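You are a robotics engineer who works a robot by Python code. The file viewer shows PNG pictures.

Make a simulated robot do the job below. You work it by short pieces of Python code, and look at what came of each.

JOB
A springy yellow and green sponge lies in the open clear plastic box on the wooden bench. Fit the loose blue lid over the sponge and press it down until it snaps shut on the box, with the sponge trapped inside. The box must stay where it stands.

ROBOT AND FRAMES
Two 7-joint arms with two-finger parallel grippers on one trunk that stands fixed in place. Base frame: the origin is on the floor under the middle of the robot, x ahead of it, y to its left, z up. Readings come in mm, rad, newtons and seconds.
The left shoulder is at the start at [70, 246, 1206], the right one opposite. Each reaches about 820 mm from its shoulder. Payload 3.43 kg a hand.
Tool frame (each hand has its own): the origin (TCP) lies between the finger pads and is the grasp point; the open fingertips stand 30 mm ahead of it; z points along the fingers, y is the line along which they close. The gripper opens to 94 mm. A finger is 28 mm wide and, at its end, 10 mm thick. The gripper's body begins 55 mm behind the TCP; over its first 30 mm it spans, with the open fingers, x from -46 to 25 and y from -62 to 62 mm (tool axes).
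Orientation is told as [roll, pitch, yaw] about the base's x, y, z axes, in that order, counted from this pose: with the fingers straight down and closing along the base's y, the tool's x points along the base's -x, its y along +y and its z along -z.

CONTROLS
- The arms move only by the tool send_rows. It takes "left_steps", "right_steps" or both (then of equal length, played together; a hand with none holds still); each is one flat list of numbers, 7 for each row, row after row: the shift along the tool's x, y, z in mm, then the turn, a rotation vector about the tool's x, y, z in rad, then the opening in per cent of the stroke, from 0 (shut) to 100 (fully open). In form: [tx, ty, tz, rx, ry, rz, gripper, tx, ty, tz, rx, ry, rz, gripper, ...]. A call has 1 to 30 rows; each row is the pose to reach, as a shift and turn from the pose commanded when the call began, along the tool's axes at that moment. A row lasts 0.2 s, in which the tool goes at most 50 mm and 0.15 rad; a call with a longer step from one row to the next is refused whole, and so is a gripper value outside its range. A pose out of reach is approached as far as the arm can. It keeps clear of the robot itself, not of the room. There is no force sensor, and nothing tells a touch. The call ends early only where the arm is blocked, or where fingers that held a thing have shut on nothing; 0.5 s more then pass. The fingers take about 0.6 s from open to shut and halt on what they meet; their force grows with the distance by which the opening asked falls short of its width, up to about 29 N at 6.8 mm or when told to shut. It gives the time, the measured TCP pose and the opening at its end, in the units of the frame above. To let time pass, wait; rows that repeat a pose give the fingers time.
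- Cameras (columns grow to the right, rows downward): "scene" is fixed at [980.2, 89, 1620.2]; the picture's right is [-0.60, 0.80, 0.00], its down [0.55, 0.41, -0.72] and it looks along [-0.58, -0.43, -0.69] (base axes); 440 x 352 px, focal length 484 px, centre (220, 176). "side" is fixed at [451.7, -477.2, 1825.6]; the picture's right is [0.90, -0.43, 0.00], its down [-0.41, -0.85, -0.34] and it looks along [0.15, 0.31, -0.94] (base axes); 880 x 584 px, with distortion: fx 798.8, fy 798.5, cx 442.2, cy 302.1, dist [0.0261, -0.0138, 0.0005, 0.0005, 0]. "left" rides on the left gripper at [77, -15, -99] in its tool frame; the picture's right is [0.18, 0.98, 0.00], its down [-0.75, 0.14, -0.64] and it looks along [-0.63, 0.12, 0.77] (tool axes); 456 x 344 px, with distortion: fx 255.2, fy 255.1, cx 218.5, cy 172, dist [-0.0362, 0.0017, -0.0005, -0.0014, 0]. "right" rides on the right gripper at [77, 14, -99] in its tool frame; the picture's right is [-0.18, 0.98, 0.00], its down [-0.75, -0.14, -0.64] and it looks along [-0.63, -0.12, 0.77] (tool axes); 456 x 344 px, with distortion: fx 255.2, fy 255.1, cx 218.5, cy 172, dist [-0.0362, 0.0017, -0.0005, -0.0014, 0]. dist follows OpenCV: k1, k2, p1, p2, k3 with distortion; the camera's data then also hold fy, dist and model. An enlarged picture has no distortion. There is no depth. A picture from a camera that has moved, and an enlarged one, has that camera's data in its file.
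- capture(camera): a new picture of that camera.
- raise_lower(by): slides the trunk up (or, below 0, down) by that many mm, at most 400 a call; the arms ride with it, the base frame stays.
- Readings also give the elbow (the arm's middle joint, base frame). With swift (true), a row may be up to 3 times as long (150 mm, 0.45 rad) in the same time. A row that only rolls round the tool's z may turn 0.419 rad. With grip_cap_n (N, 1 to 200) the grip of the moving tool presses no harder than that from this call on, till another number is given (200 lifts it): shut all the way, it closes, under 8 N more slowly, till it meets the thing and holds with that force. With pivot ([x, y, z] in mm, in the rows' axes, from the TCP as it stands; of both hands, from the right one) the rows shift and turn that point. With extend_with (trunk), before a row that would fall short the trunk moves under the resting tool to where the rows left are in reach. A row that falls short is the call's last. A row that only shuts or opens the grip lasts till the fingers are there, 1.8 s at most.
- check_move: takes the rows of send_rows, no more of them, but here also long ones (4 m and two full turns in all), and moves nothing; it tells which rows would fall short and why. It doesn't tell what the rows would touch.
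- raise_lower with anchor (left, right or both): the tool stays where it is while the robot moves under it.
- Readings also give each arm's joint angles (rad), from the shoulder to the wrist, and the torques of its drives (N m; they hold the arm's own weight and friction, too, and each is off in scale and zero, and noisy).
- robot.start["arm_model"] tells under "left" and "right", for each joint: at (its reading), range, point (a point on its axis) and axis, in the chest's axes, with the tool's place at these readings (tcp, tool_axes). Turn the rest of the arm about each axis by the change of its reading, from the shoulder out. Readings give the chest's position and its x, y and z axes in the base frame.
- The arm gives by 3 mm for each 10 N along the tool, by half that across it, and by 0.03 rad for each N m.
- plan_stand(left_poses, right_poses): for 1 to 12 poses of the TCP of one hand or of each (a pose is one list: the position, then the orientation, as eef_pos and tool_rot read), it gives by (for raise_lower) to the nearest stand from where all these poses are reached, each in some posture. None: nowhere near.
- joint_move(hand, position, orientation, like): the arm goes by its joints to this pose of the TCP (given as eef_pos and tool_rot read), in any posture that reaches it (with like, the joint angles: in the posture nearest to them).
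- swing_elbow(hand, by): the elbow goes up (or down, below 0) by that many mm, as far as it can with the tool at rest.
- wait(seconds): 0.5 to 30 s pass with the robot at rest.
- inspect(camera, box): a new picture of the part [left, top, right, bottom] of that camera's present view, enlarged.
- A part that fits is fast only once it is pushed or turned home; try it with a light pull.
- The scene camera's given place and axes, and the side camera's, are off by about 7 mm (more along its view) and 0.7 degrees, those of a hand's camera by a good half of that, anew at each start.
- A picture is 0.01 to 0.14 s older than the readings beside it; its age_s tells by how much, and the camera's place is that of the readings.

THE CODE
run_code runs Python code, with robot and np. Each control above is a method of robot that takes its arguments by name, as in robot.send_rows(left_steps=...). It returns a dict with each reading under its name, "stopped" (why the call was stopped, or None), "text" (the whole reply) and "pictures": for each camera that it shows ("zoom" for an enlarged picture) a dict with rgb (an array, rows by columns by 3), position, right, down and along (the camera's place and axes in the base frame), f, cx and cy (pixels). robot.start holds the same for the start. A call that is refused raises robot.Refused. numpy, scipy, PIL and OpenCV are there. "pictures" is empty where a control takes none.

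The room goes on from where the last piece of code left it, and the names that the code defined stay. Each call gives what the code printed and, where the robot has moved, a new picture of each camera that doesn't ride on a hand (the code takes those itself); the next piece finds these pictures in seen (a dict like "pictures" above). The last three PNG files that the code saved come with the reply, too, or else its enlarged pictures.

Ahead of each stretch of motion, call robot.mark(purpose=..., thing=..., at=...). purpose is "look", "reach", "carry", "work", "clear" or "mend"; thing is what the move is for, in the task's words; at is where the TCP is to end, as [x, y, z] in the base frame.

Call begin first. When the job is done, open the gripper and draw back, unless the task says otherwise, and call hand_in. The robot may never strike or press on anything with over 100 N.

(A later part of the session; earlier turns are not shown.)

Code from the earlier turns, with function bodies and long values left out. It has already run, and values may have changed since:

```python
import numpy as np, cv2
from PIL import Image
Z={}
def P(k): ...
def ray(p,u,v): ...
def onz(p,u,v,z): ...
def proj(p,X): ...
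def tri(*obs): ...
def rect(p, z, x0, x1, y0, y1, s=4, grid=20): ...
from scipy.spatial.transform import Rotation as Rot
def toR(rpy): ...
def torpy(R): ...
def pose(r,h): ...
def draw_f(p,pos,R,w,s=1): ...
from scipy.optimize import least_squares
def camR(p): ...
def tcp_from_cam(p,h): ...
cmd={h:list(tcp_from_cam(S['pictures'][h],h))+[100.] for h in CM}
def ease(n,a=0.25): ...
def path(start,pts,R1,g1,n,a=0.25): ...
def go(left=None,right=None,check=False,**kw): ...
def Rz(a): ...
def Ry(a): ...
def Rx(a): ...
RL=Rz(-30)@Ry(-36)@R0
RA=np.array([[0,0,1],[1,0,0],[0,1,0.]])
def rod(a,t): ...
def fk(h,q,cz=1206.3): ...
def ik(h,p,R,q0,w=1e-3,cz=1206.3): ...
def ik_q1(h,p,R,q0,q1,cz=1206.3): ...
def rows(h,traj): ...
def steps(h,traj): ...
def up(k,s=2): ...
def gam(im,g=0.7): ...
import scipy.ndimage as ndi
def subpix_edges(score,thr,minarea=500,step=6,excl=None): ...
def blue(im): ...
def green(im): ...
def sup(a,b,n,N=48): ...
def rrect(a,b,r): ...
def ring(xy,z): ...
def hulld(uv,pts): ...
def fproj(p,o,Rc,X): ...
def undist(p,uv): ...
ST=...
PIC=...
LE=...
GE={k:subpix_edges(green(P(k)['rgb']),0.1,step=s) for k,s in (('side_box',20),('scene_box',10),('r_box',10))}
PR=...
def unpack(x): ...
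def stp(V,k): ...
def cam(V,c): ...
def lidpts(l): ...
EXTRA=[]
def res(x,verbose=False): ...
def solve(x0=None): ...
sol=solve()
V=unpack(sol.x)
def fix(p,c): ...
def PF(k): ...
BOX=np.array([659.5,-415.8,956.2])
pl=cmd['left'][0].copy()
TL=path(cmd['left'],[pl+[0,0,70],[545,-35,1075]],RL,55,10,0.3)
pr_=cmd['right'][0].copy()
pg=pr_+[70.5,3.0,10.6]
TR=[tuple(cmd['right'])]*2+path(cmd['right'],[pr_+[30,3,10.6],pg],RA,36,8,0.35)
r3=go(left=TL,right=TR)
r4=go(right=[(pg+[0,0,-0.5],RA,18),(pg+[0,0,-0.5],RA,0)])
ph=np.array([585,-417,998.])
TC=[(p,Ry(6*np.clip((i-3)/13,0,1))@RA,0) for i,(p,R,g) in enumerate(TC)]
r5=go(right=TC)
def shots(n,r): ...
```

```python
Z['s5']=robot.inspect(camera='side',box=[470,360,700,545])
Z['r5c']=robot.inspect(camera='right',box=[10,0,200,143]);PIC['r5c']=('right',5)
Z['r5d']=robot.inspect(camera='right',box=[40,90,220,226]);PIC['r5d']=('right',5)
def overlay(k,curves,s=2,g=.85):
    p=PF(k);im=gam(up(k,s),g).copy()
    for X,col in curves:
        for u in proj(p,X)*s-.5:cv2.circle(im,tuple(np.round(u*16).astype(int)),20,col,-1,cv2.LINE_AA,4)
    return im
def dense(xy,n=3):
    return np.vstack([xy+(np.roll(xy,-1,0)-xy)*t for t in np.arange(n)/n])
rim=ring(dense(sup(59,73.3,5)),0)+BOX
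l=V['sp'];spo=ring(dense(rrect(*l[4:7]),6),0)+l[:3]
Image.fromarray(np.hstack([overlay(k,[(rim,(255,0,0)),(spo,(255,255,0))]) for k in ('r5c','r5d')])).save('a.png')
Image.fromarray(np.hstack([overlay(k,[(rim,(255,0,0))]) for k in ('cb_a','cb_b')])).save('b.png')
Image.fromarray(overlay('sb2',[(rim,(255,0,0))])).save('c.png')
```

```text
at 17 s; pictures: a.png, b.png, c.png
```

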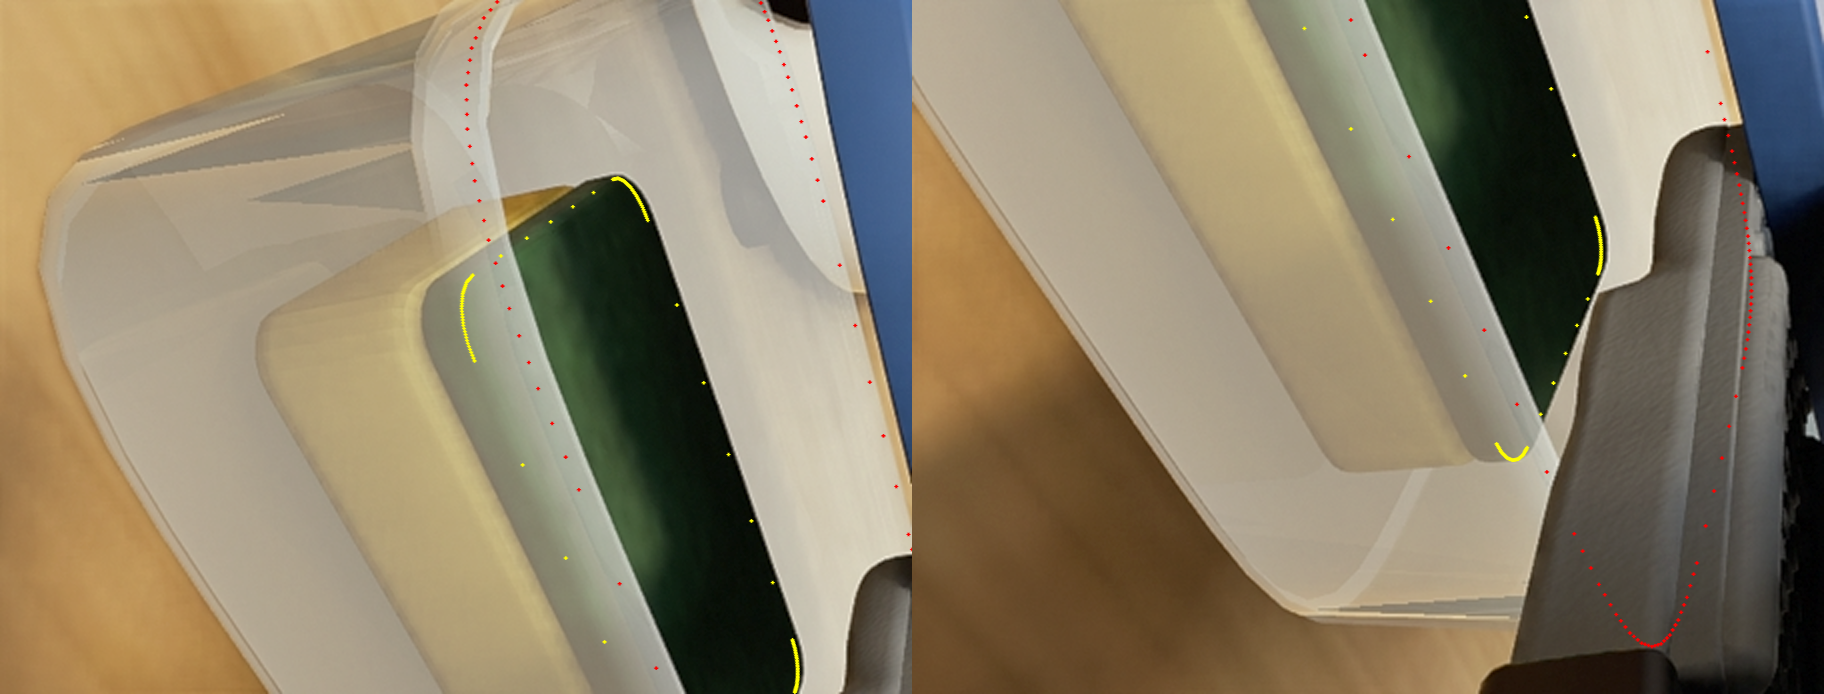

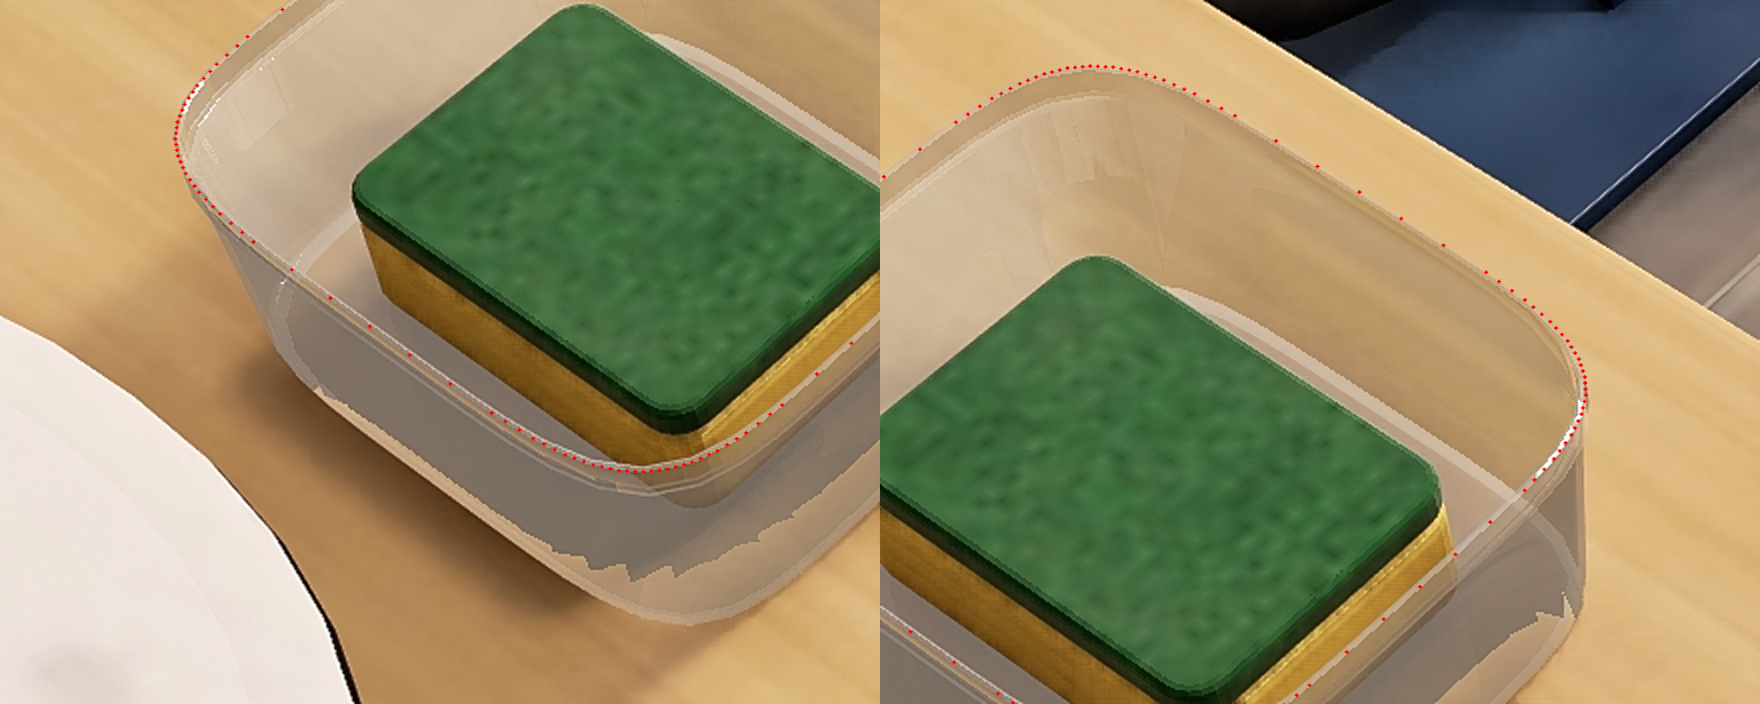

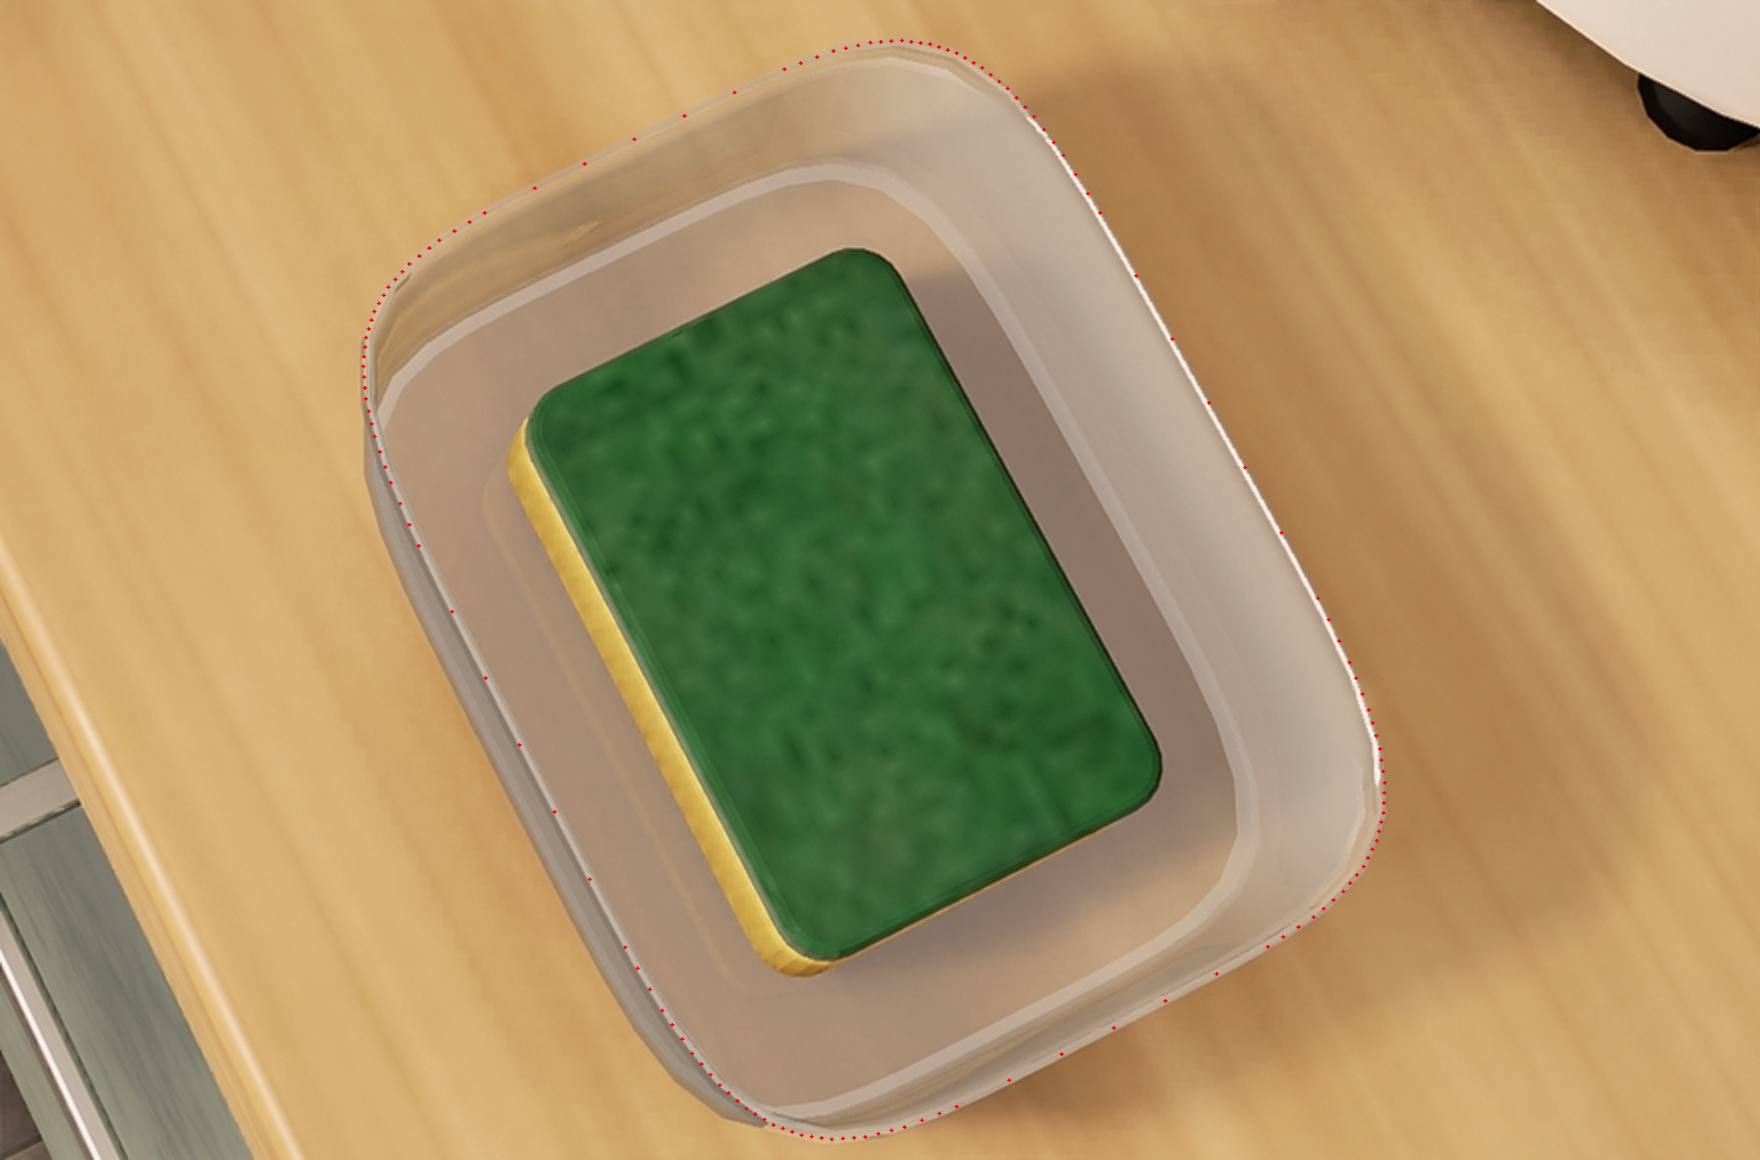

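```python
def ledges(k,step,thr=0.05):
    # blue outline points whose outer side is not a grey finger
    im=P(k)['rgb'];e=subpix_edges(blue(im),thr,step=step);return e
def inbox(e,b):return (e[:,0]>b[0])&(e[:,0]<b[2])&(e[:,1]>b[1])&(e[:,1]<b[3])
PR[('right',5)]=(np.zeros(6),[.7,.7,.9,.002,.002,.002])
PR['lid5']=([661,-415,982,0,0.15,0],[30,30,30,.1,.1,.1])
L5={'s5':ledges('s5',14,0.0),'c5':ledges('c5',8,0.0),'r5a':ledges('r5a',14,0.1)}
L5['r5a']=L5['r5a'][L5['r5a'][:,1]<270]
def dark(im):return 70-im[...,0].astype(float)
e=subpix_edges(110-P('r5c')['rgb'][...,0].astype(float),0,step=8)
q=proj(PF('r5c'),spo);d=hulld(q,e);GE['r5c']=e[(abs(d)<6)&(e[:,0]>300)]
e=subpix_edges(110-P('r5d')['rgb'][...,0].astype(float),0,step=6)
q=proj(PF('r5d'),spo);d=hulld(q,e);GE['r5d']=e[(abs(d)<5)&(e[:,0]>315)]
print(len(GE['r5c']),len(GE['r5d']))
def lidX(V,l):return lidpts(V['lid'])@Rot.from_rotvec(l[3:]).as_matrix().T+l[:3]
EXTRA[:]=[lambda V,pr:{'L5'+k:hulld(pr(k,lidX(V,V['lid5'])),e)/2 for k,e in L5.items()}]
sol=solve(sol.x);V=unpack(sol.x)
for k,v in V.items():print(k,v)
for k,v in res(sol.x,True).items():print(k,len(v),np.median(abs(v)).round(2),(abs(v)>2).sum())
X=lidX(V,V['lid5'])
Image.fromarray(np.hstack([overlay('r5c',[(rim,(255,0,0)),(X,(255,255,0))]),overlay('c5',[(rim,(255,0,0)),(X,(255,255,0))])[:694]])).save('a.png')
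Image.fromarray(overlay('s5',[(rim,(255,0,0)),(X,(255,255,0))])).save('b.png')
print(stp(V,('right',5)))
```

```text
34 33
scene [-5.307 -0.366 -2.747  0.001  0.001 -0.005]
side [-2.1    1.402  3.567  0.009  0.004 -0.004]
left [ 3.745  2.233 -5.398 -0.004 -0.002  0.001]
right [-1.714 -0.612  4.712  0.001  0.003  0.001]
fs [-0.    -0.003 -0.003 -0.001]
fing [13.679 29.89   0.931]
screw [ 24.583  21.533  39.263 -64.35 ]
lid [ 649.898 -129.263  901.8      0.001   62.044   77.303    4.853    7.306]
sp [ 659.528 -415.212  936.934    0.      31.419   46.71     7.335    7.105]
('left', 0) [ 0.267 -0.256 -0.564  0.001  0.    -0.   ]
('right', 0) [0.135 0.152 0.142 0.001 0.    0.001]
('left', 1) [ 0.135  0.102 -0.266 -0.001 -0.001 -0.   ]
('right', 1) [-0.292 -0.005 -0.178  0.001  0.    -0.   ]
('right', 5) [-0.269  0.084  0.877  0.    -0.001  0.   ]
lid5 [ 660.949 -414.299  983.966   -0.001    0.128   -0.002]
f 60 0.44 3
s 20 0.17 0
Lside_lid 63 0.25 0
Lscene_lid 53 0.22 0
Ll_lid 100 0.2 29
Lleft1 39 0.28 6
Lr1a 43 0.24 0
Gside_box 40 0.17 0
Gscene_box 65 1.06 26
Gr_box 34 0.09 0
Gr5c 34 0.1 0
Gr5d 33 0.12 0
L5s5 125 0.47 35
L5c5 132 0.8 61
L5r5a 76 1.84 38
(array([ 585.004, -415.474,  997.631]), array([[-0.001,  0.104,  0.995],
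       [ 1.   , -0.003,  0.001],
       [ 0.003,  0.995, -0.104]]), 8.5)
at 17 s; pictures: a.png, b.png
```

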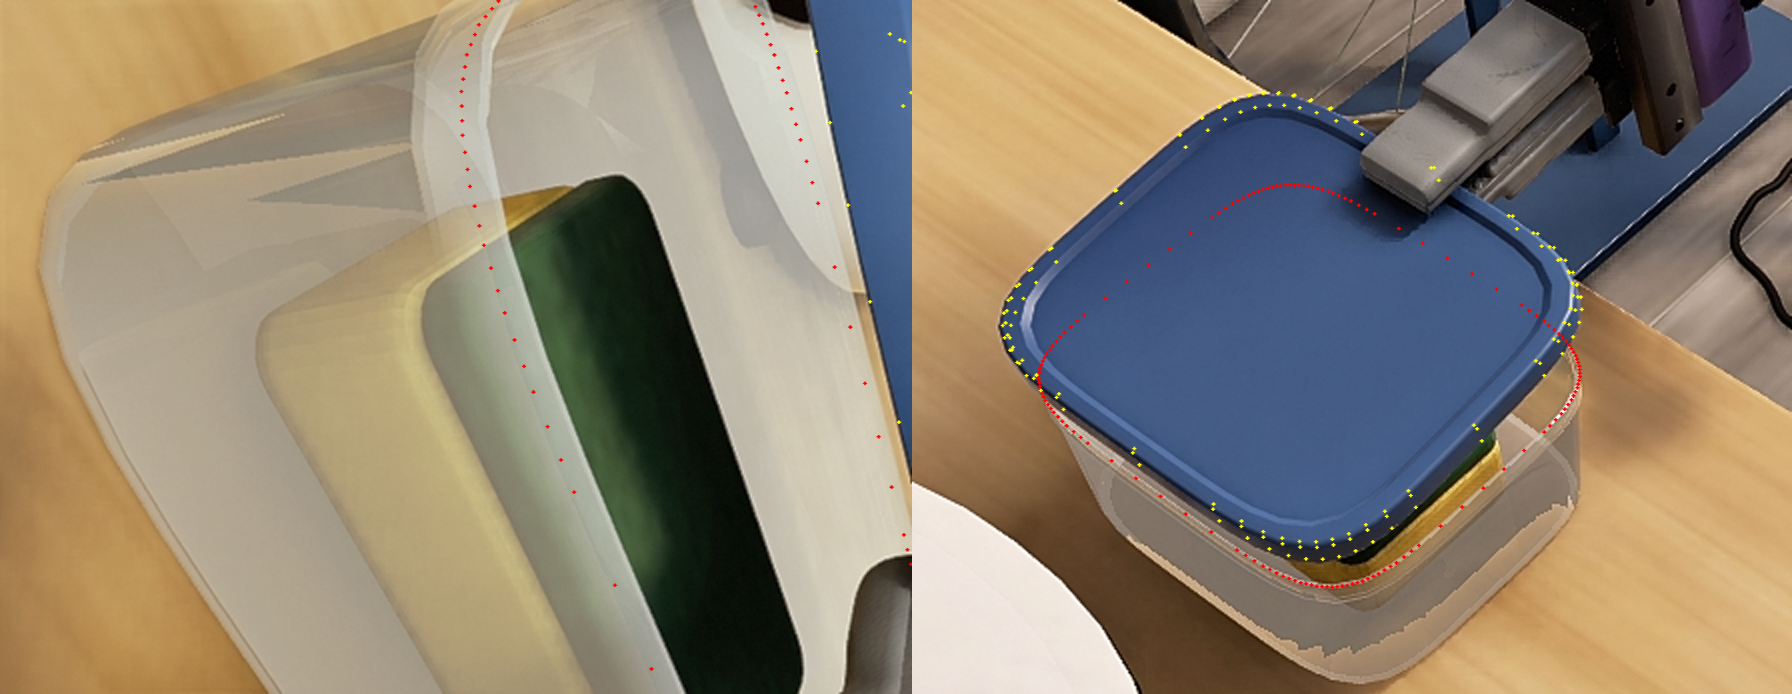

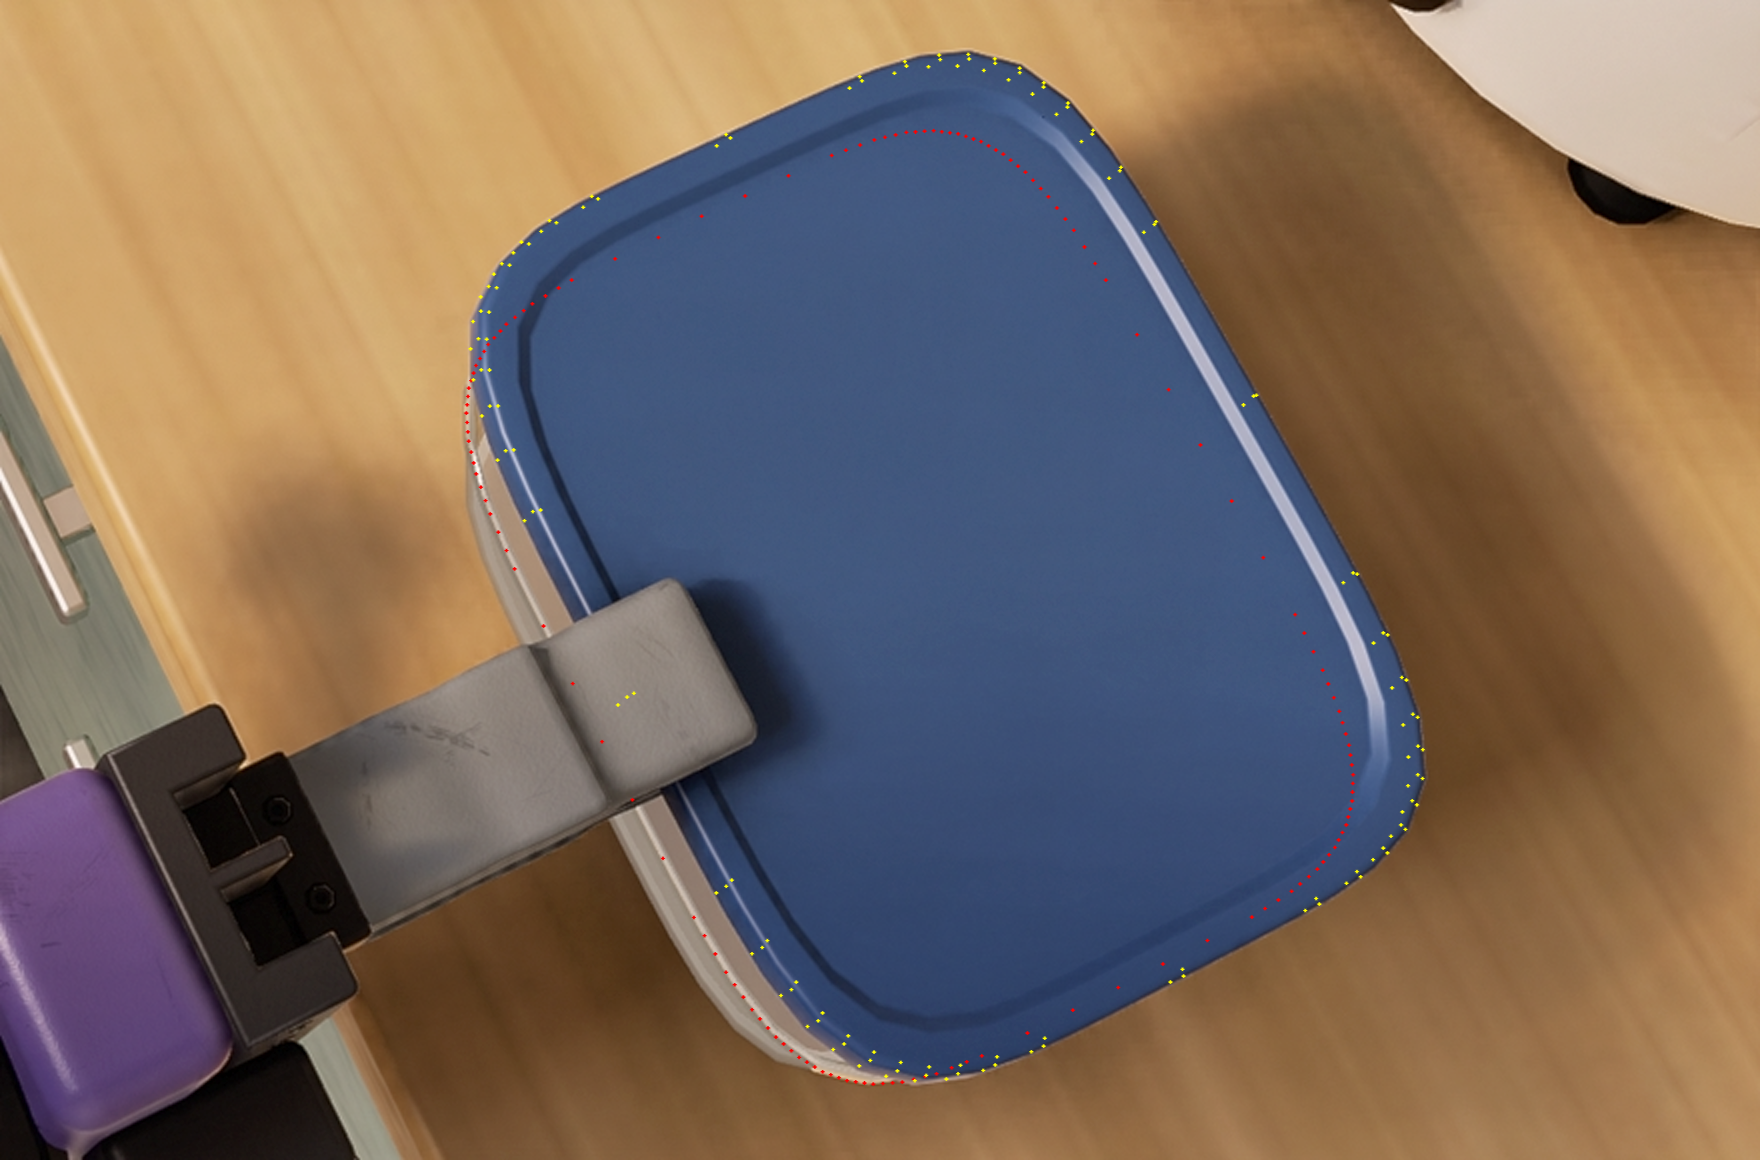

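```python
def snap(k,X,rng_=5,step=12,mask=None,p=None,im=None):
    # outline points: strongest colour step along the normal, with blue/dark inside
    p=p or PF(k);im=ndi.gaussian_filter(P(k)['rgb'].astype(float),(.7,.7,0));uv=proj(p,X)
    H=uv[cv2.convexHull(uv.astype(np.float32),returnPoints=False)[:,0]];H=np.vstack([H,H[:1]])
    s=np.r_[0,np.cumsum(np.linalg.norm(np.diff(H,axis=0),axis=1))];out=[]
    h,w=im.shape[:2];ts=np.arange(-rng_-2,rng_+2.01,.25)
    for t in np.arange(0,s[-1]-1,step):
        a=np.array([np.interp(t,s,H[:,i]) for i in (0,1)]);b=np.array([np.interp(t+1,s,H[:,i]) for i in (0,1)])
        if not(8<a[0]<w-8 and 8<a[1]<h-8):continue
        if mask is not None and not mask(a):continue
        d=(b-a)/np.linalg.norm(b-a);n=np.array([d[1],-d[0]])
        if n@(a-uv.mean(0))<0:n=-n
        q=a+ts[:,None]*n-.5
        c=np.stack([ndi.map_coordinates(im[...,j],[q[:,1],q[:,0]],order=1) for j in range(3)],1)
        g=np.gradient(c[:,0]);i=8+np.argmax(g[8:-8])
        ci,co=c[i-8],c[i+8]
        if co[0]-ci[0]>25 and ci[2]>ci[0]-3 and co[0]>co[2]-5:out.append(a+ts[i]*n)
    return np.array(out)
def lidpts(l):
    return np.vstack([ring(sup(l[4],l[5],l[6],64),0),ring(sup(l[4],l[5],l[6],64),l[7]-1.2),ring(sup(l[4]-1.2,l[5]-1.2,l[6],64),l[7])])
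X=lidX(V,V['lid5'])
L5={'s5':snap('s5',X,5,16),'c5':snap('c5',X,4,9),'r5a':snap('r5a',X,10,14,lambda a:a[1]<270)}
l=V['lid'];X0=lidpts(l)@Rz(np.degrees(l[3])).T+l[:3]
for k,st in (('side_lid',20),('scene_lid',12),('l_lid',14)):LE[k]=snap(k,X0,5,st)
RIM={'sb2':np.array([(365,345),(385,296),(420,255),(485,212),(585,164),(735,92),(830,52),(893,41),(952,53),(1015,96),(1075,174),(1172,339),(1281,532),(1350,662),(1379,745),(1383,815),(1359,875),(1310,920),(1216,974),(1114,1027),(1009,1080),(920,1123),(860,1140)])/2,
 'cb_a':np.array([(283,9),(230,51),(195,88),(180,112),(174,140)])/2,
 'cb_b':np.array([(40,150),(110,100),(170,73),(215,66),(260,73),(330,103),(437,167),(563,246),(645,299),(690,345),(706,385)])/2,
 'r5c':np.array([(490,30),(479,70),(475,122),(486,182),(509,270),(541,352),(600,490),(660,620)])/2,
 'r5d':np.array([(448,20),(520,175),(590,330)])/2}
PR['box']=([659.5,-415.6,957,0,59,73.3,4.9],[9,9,9,.1,5,5,1])
def rimX(b):return ring(sup(*b[4:7],64),0)@Rz(np.degrees(b[3])).T+b[:3]
EXTRA[1:]=[lambda V,pr:{'B'+k:hulld(pr(k,rimX(V['box'])),e)/1.2 for k,e in RIM.items()}]
q=proj(PF('scene_box'),np.vstack([spo,spo-[0,0,5]]));GE['scene_box']=GE['scene_box'][abs(hulld(q,GE['scene_box']))<6]
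x0=sol.x.copy()
sol=solve(x0);V=unpack(sol.x)
for k,v in V.items():print(k,v)
for k,v in res(sol.x,True).items():print(k,len(v),np.median(abs(v)).round(2),(abs(v)>2).sum())
X=lidX(V,V['lid5']);rim=dense(rimX(V['box']))
Image.fromarray(np.hstack([overlay('r5c',[(rim,(255,0,0)),(X,(255,255,0))]),overlay('c5',[(rim,(255,0,0)),(X,(255,255,0))])[:694]])).save('a.png')
Image.fromarray(overlay('s5',[(rim,(255,0,0)),(X,(255,255,0))])).save('b.png')
Image.fromarray(np.hstack([overlay('r5a',[(rim,(255,0,0)),(dense(X),(255,255,0))]),overlay('r5b',[(rim,(255,0,0)),(dense(X),(255,255,0))])[:694]])).save('c.png')
print(stp(V,('right',5)))
```

```text
scene [-0.725 -1.779 -1.112 -0.    -0.005 -0.003]
side [-1.541 -0.655 -0.614  0.007  0.003 -0.005]
left [ 3.837  2.433 -5.464 -0.003 -0.004 -0.   ]
right [-1.605 -0.464  5.005  0.001  0.002  0.002]
fs [-0.001 -0.     0.001 -0.001]
fing [13.609 29.735  0.862]
screw [ 24.313  21.534  39.271 -64.238]
lid [ 649.945 -129.752  901.815    0.001   62.231   77.637    4.798    7.736]
sp [ 659.929 -415.623  935.896    0.      31.737   46.93     7.555    4.604]
('left', 0) [ 0.415  0.004 -0.273 -0.     0.    -0.   ]
('right', 0) [ 0.134  0.183 -0.128  0.001  0.     0.001]
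('left', 1) [ 0.086 -0.042  0.06  -0.    -0.001 -0.   ]
('right', 1) [-0.363 -0.091  0.033  0.001 -0.001 -0.   ]
('right', 5) [-0.247 -0.055  0.233  0.001 -0.    -0.   ]
lid5 [ 661.524 -414.673  983.958   -0.002    0.115   -0.001]
box [ 659.736 -415.639  957.332    0.003   58.655   73.117    5.119]
f 60 0.43 1
s 20 0.18 0
Lside_lid 37 0.15 0
Lscene_lid 51 0.07 0
Ll_lid 62 0.1 0
Lleft1 39 0.33 7
Lr1a 43 0.12 0
Gside_box 40 0.09 0
Gscene_box 39 0.1 0
Gr_box 34 0.1 0
Gr5c 34 0.09 0
Gr5d 33 0.1 0
L5s5 86 0.08 0
L5c5 45 0.2 0
L5r5a 39 0.15 0
Bsb2 23 0.24 0
Bcb_a 5 0.14 0
Bcb_b 11 0.17 0
Br5c 8 0.94 2
Br5d 3 1.67 0
(array([ 585.026, -415.614,  996.987]), array([[-0.001,  0.104,  0.995],
       [ 1.   , -0.003,  0.001],
       [ 0.004,  0.995, -0.104]]), 8.5)
at 17 s; pictures: a.png, b.png, c.png
```

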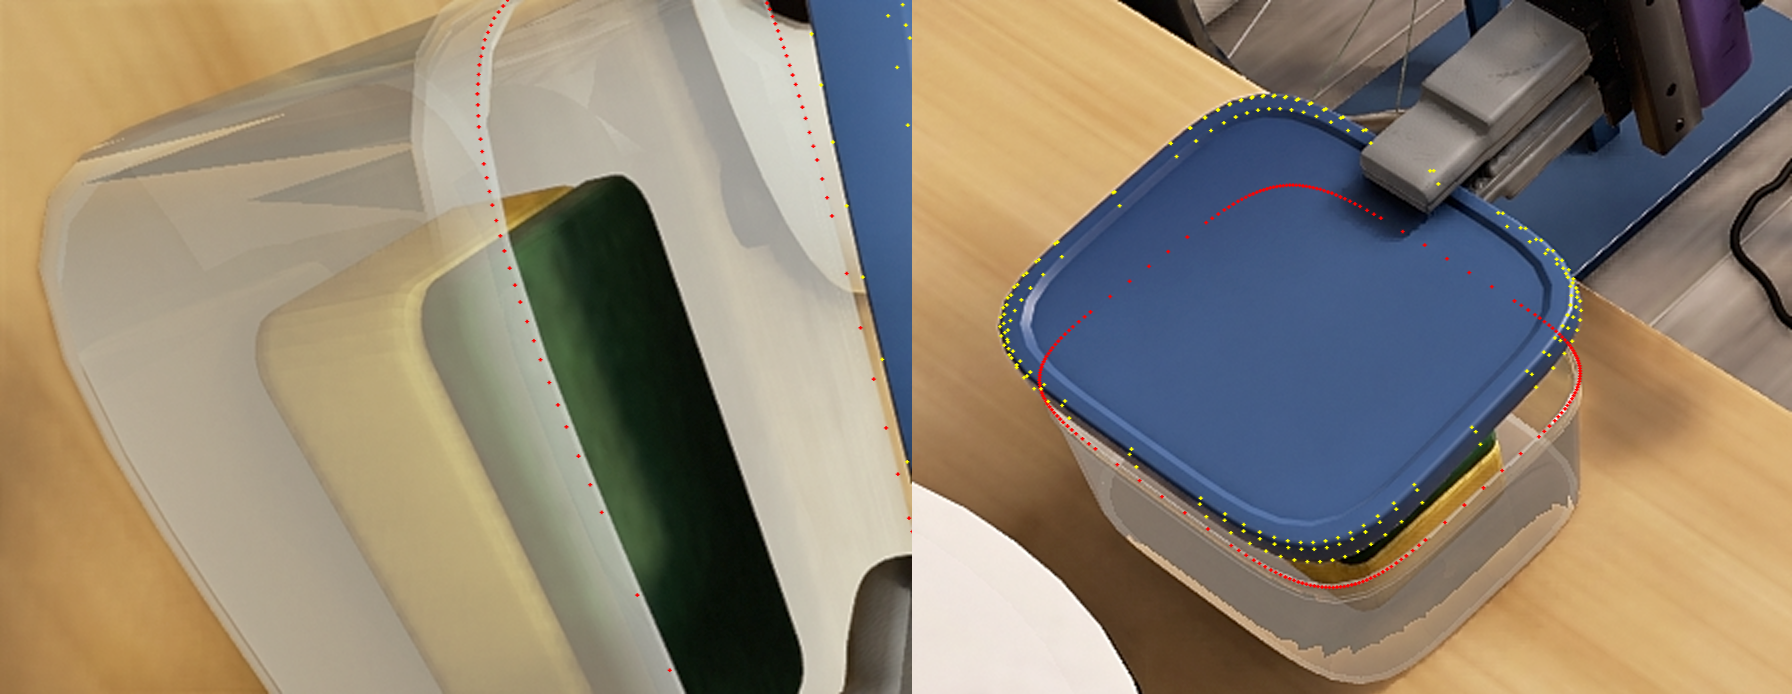

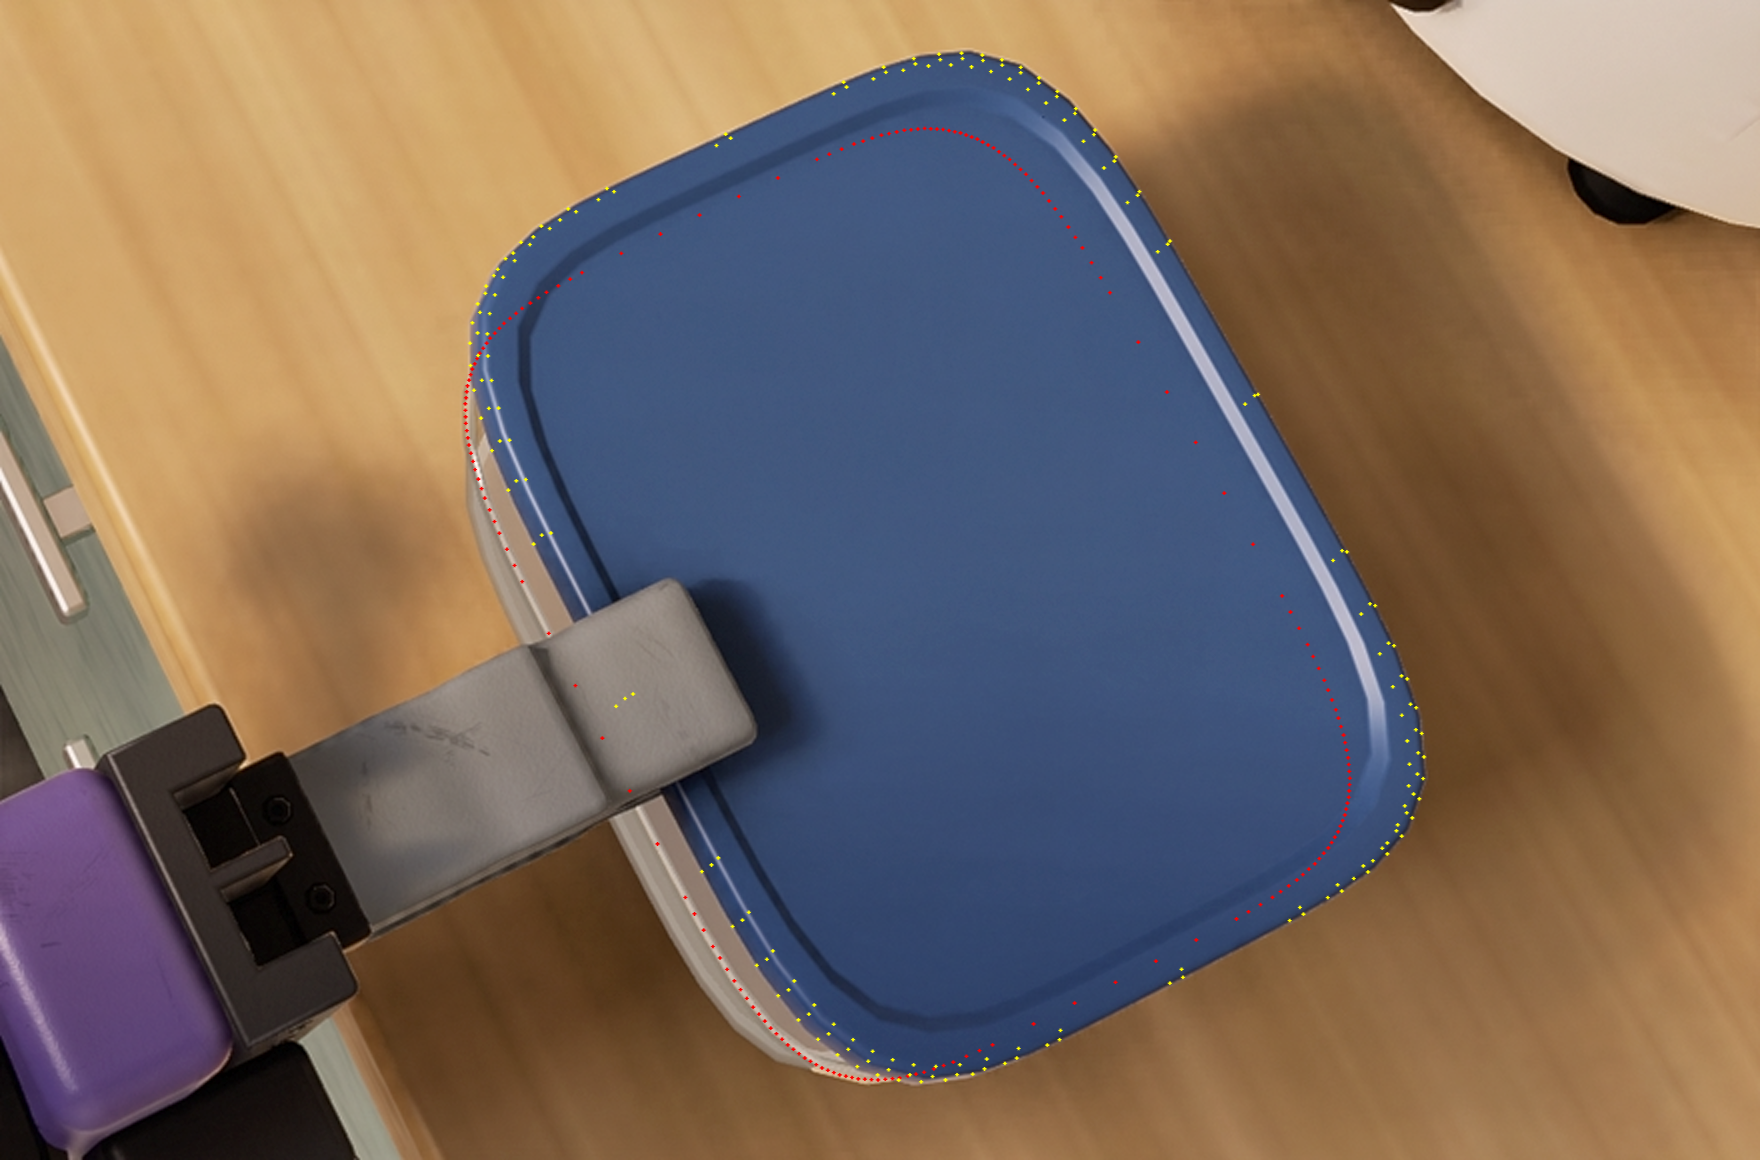

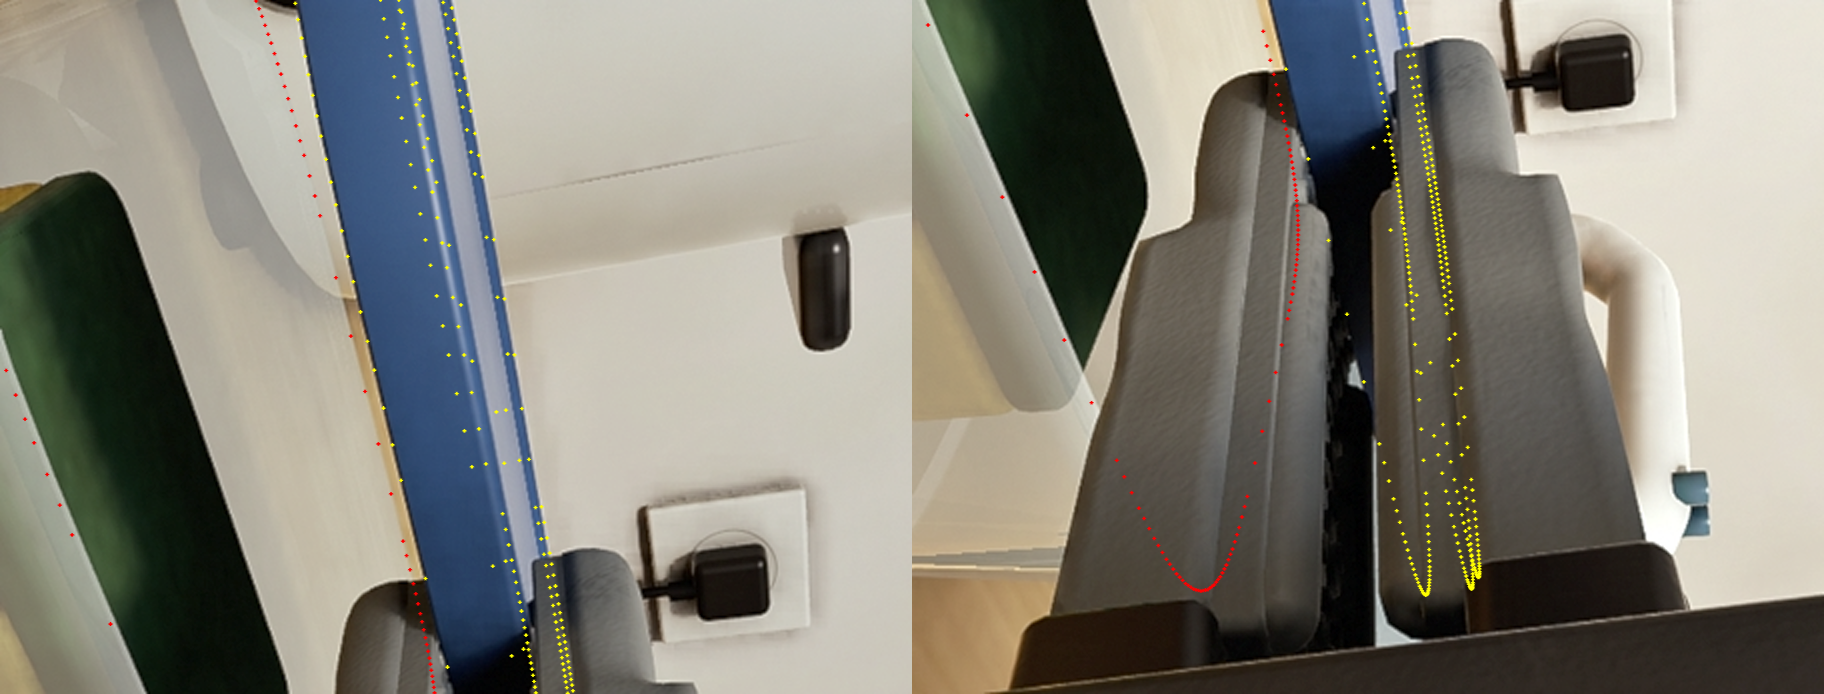

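```python
def fitlid(n,l0,keys=None,show=True,rng0=10):
    keys=keys or [f's{n}',f'c{n}',f'r{n}a'];l=np.array(l0,float)
    for rg_ in (rng0,5,4):
        X=lidX(V,l)
        E={k:snap(k,X,rg_*(2 if k[0]=='r' else 1),12 if k[0]!='c' else 7,(lambda a:a[1]<265) if k[0]=='r' else None) for k in keys}
        E={k:e for k,e in E.items() if len(e)};PP={k:PF(k) for k in E}
        f=lambda l:np.concatenate([hulld(proj(PP[k],lidX(V,l)),e)*(0.25 if k[0]=='r' else 1) for k,e in E.items()])
        s=least_squares(f,l,loss='soft_l1',f_scale=.5,x_scale=[1,1,1,.01,.01,.01]);l=s.x
    print('lid - rim centre',l[:3]-V['box'][:3],'rot deg',np.degrees(l[3:]),'med res',np.median(abs(s.fun)).round(2),{k:len(e) for k,e in E.items()})
    return l
def shots(n,r):
    Z[f'right{n}']=robot.capture(camera='right');pc=tcp_from_cam(P(f'right{n}'),'right');print('tcp by cam',pc[0])
    ST[('right',n)]=((pc[0]+pose(r,'right')[0])/2,pose(r,'right')[1],r['right_gripper_width'])
    Z[f'r{n}a']=robot.inspect(camera='right',box=[100,0,280,136])
    Z[f'r{n}b']=robot.inspect(camera='right',box=[120,95,300,231])
    Z[f's{n}']=robot.inspect(camera='side',box=[470,368,700,545])
    Z[f'c{n}']=robot.inspect(camera='scene',box=[40,180,170,285])
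    for k in (f'right{n}',f'r{n}a',f'r{n}b'):PIC[k]=('right',n)
    PIC[f's{n}']='side';PIC[f'c{n}']='scene'
    Image.fromarray(gam(np.hstack([up(f'r{n}a'),up(f'r{n}b')]),.85)).save('a.png')
    Image.fromarray(np.hstack([np.pad(P(f's{n}')['rgb'],((0,124),(0,0),(0,0))),up(f'c{n}')])).save('b.png')
    Image.fromarray(up(f'right{n}')).save('c.png')
RP=Ry(6.6)@RA
p6=cmd['right'][0]+[-0.7,-0.9,-19.5]
robot.mark(purpose='carry',thing='blue lid',at=[float(x) for x in p6])
r6=go(right=path(cmd['right'],[p6],RP,0,5,0.4))
shots(6,r6)
l6=fitlid(6,[660.7,-415.6,963.7,0,0.125,0])
```

```text
stopped None t 18.7
right cmd [ 584.3 -417.9  978.5] read [ 584.4 -418.   978.3] drot [-0.003 -0.003 -0.   ] w 8.5 
 q [2.147, 0.511, -0.199, 1.857, -0.977, 1.463, 1.176] tau [17.32, -3.35, 1.61, -2.5, 0.09, 0.77, 0.09] elbow [295.5, -390.9, 1315.2]
chest [-0.2, -0.8, 1205.9]
tcp by cam [ 584.167 -416.998  976.864]
lid - rim centre [ 0.976 -0.739  7.016] rot deg [-0.606  6.983 -0.101] med res 0.26 {'s6': 118, 'c6': 83, 'r6a': 44}
at 19 s; pictures: scene, side, a.png, b.png, c.png
```

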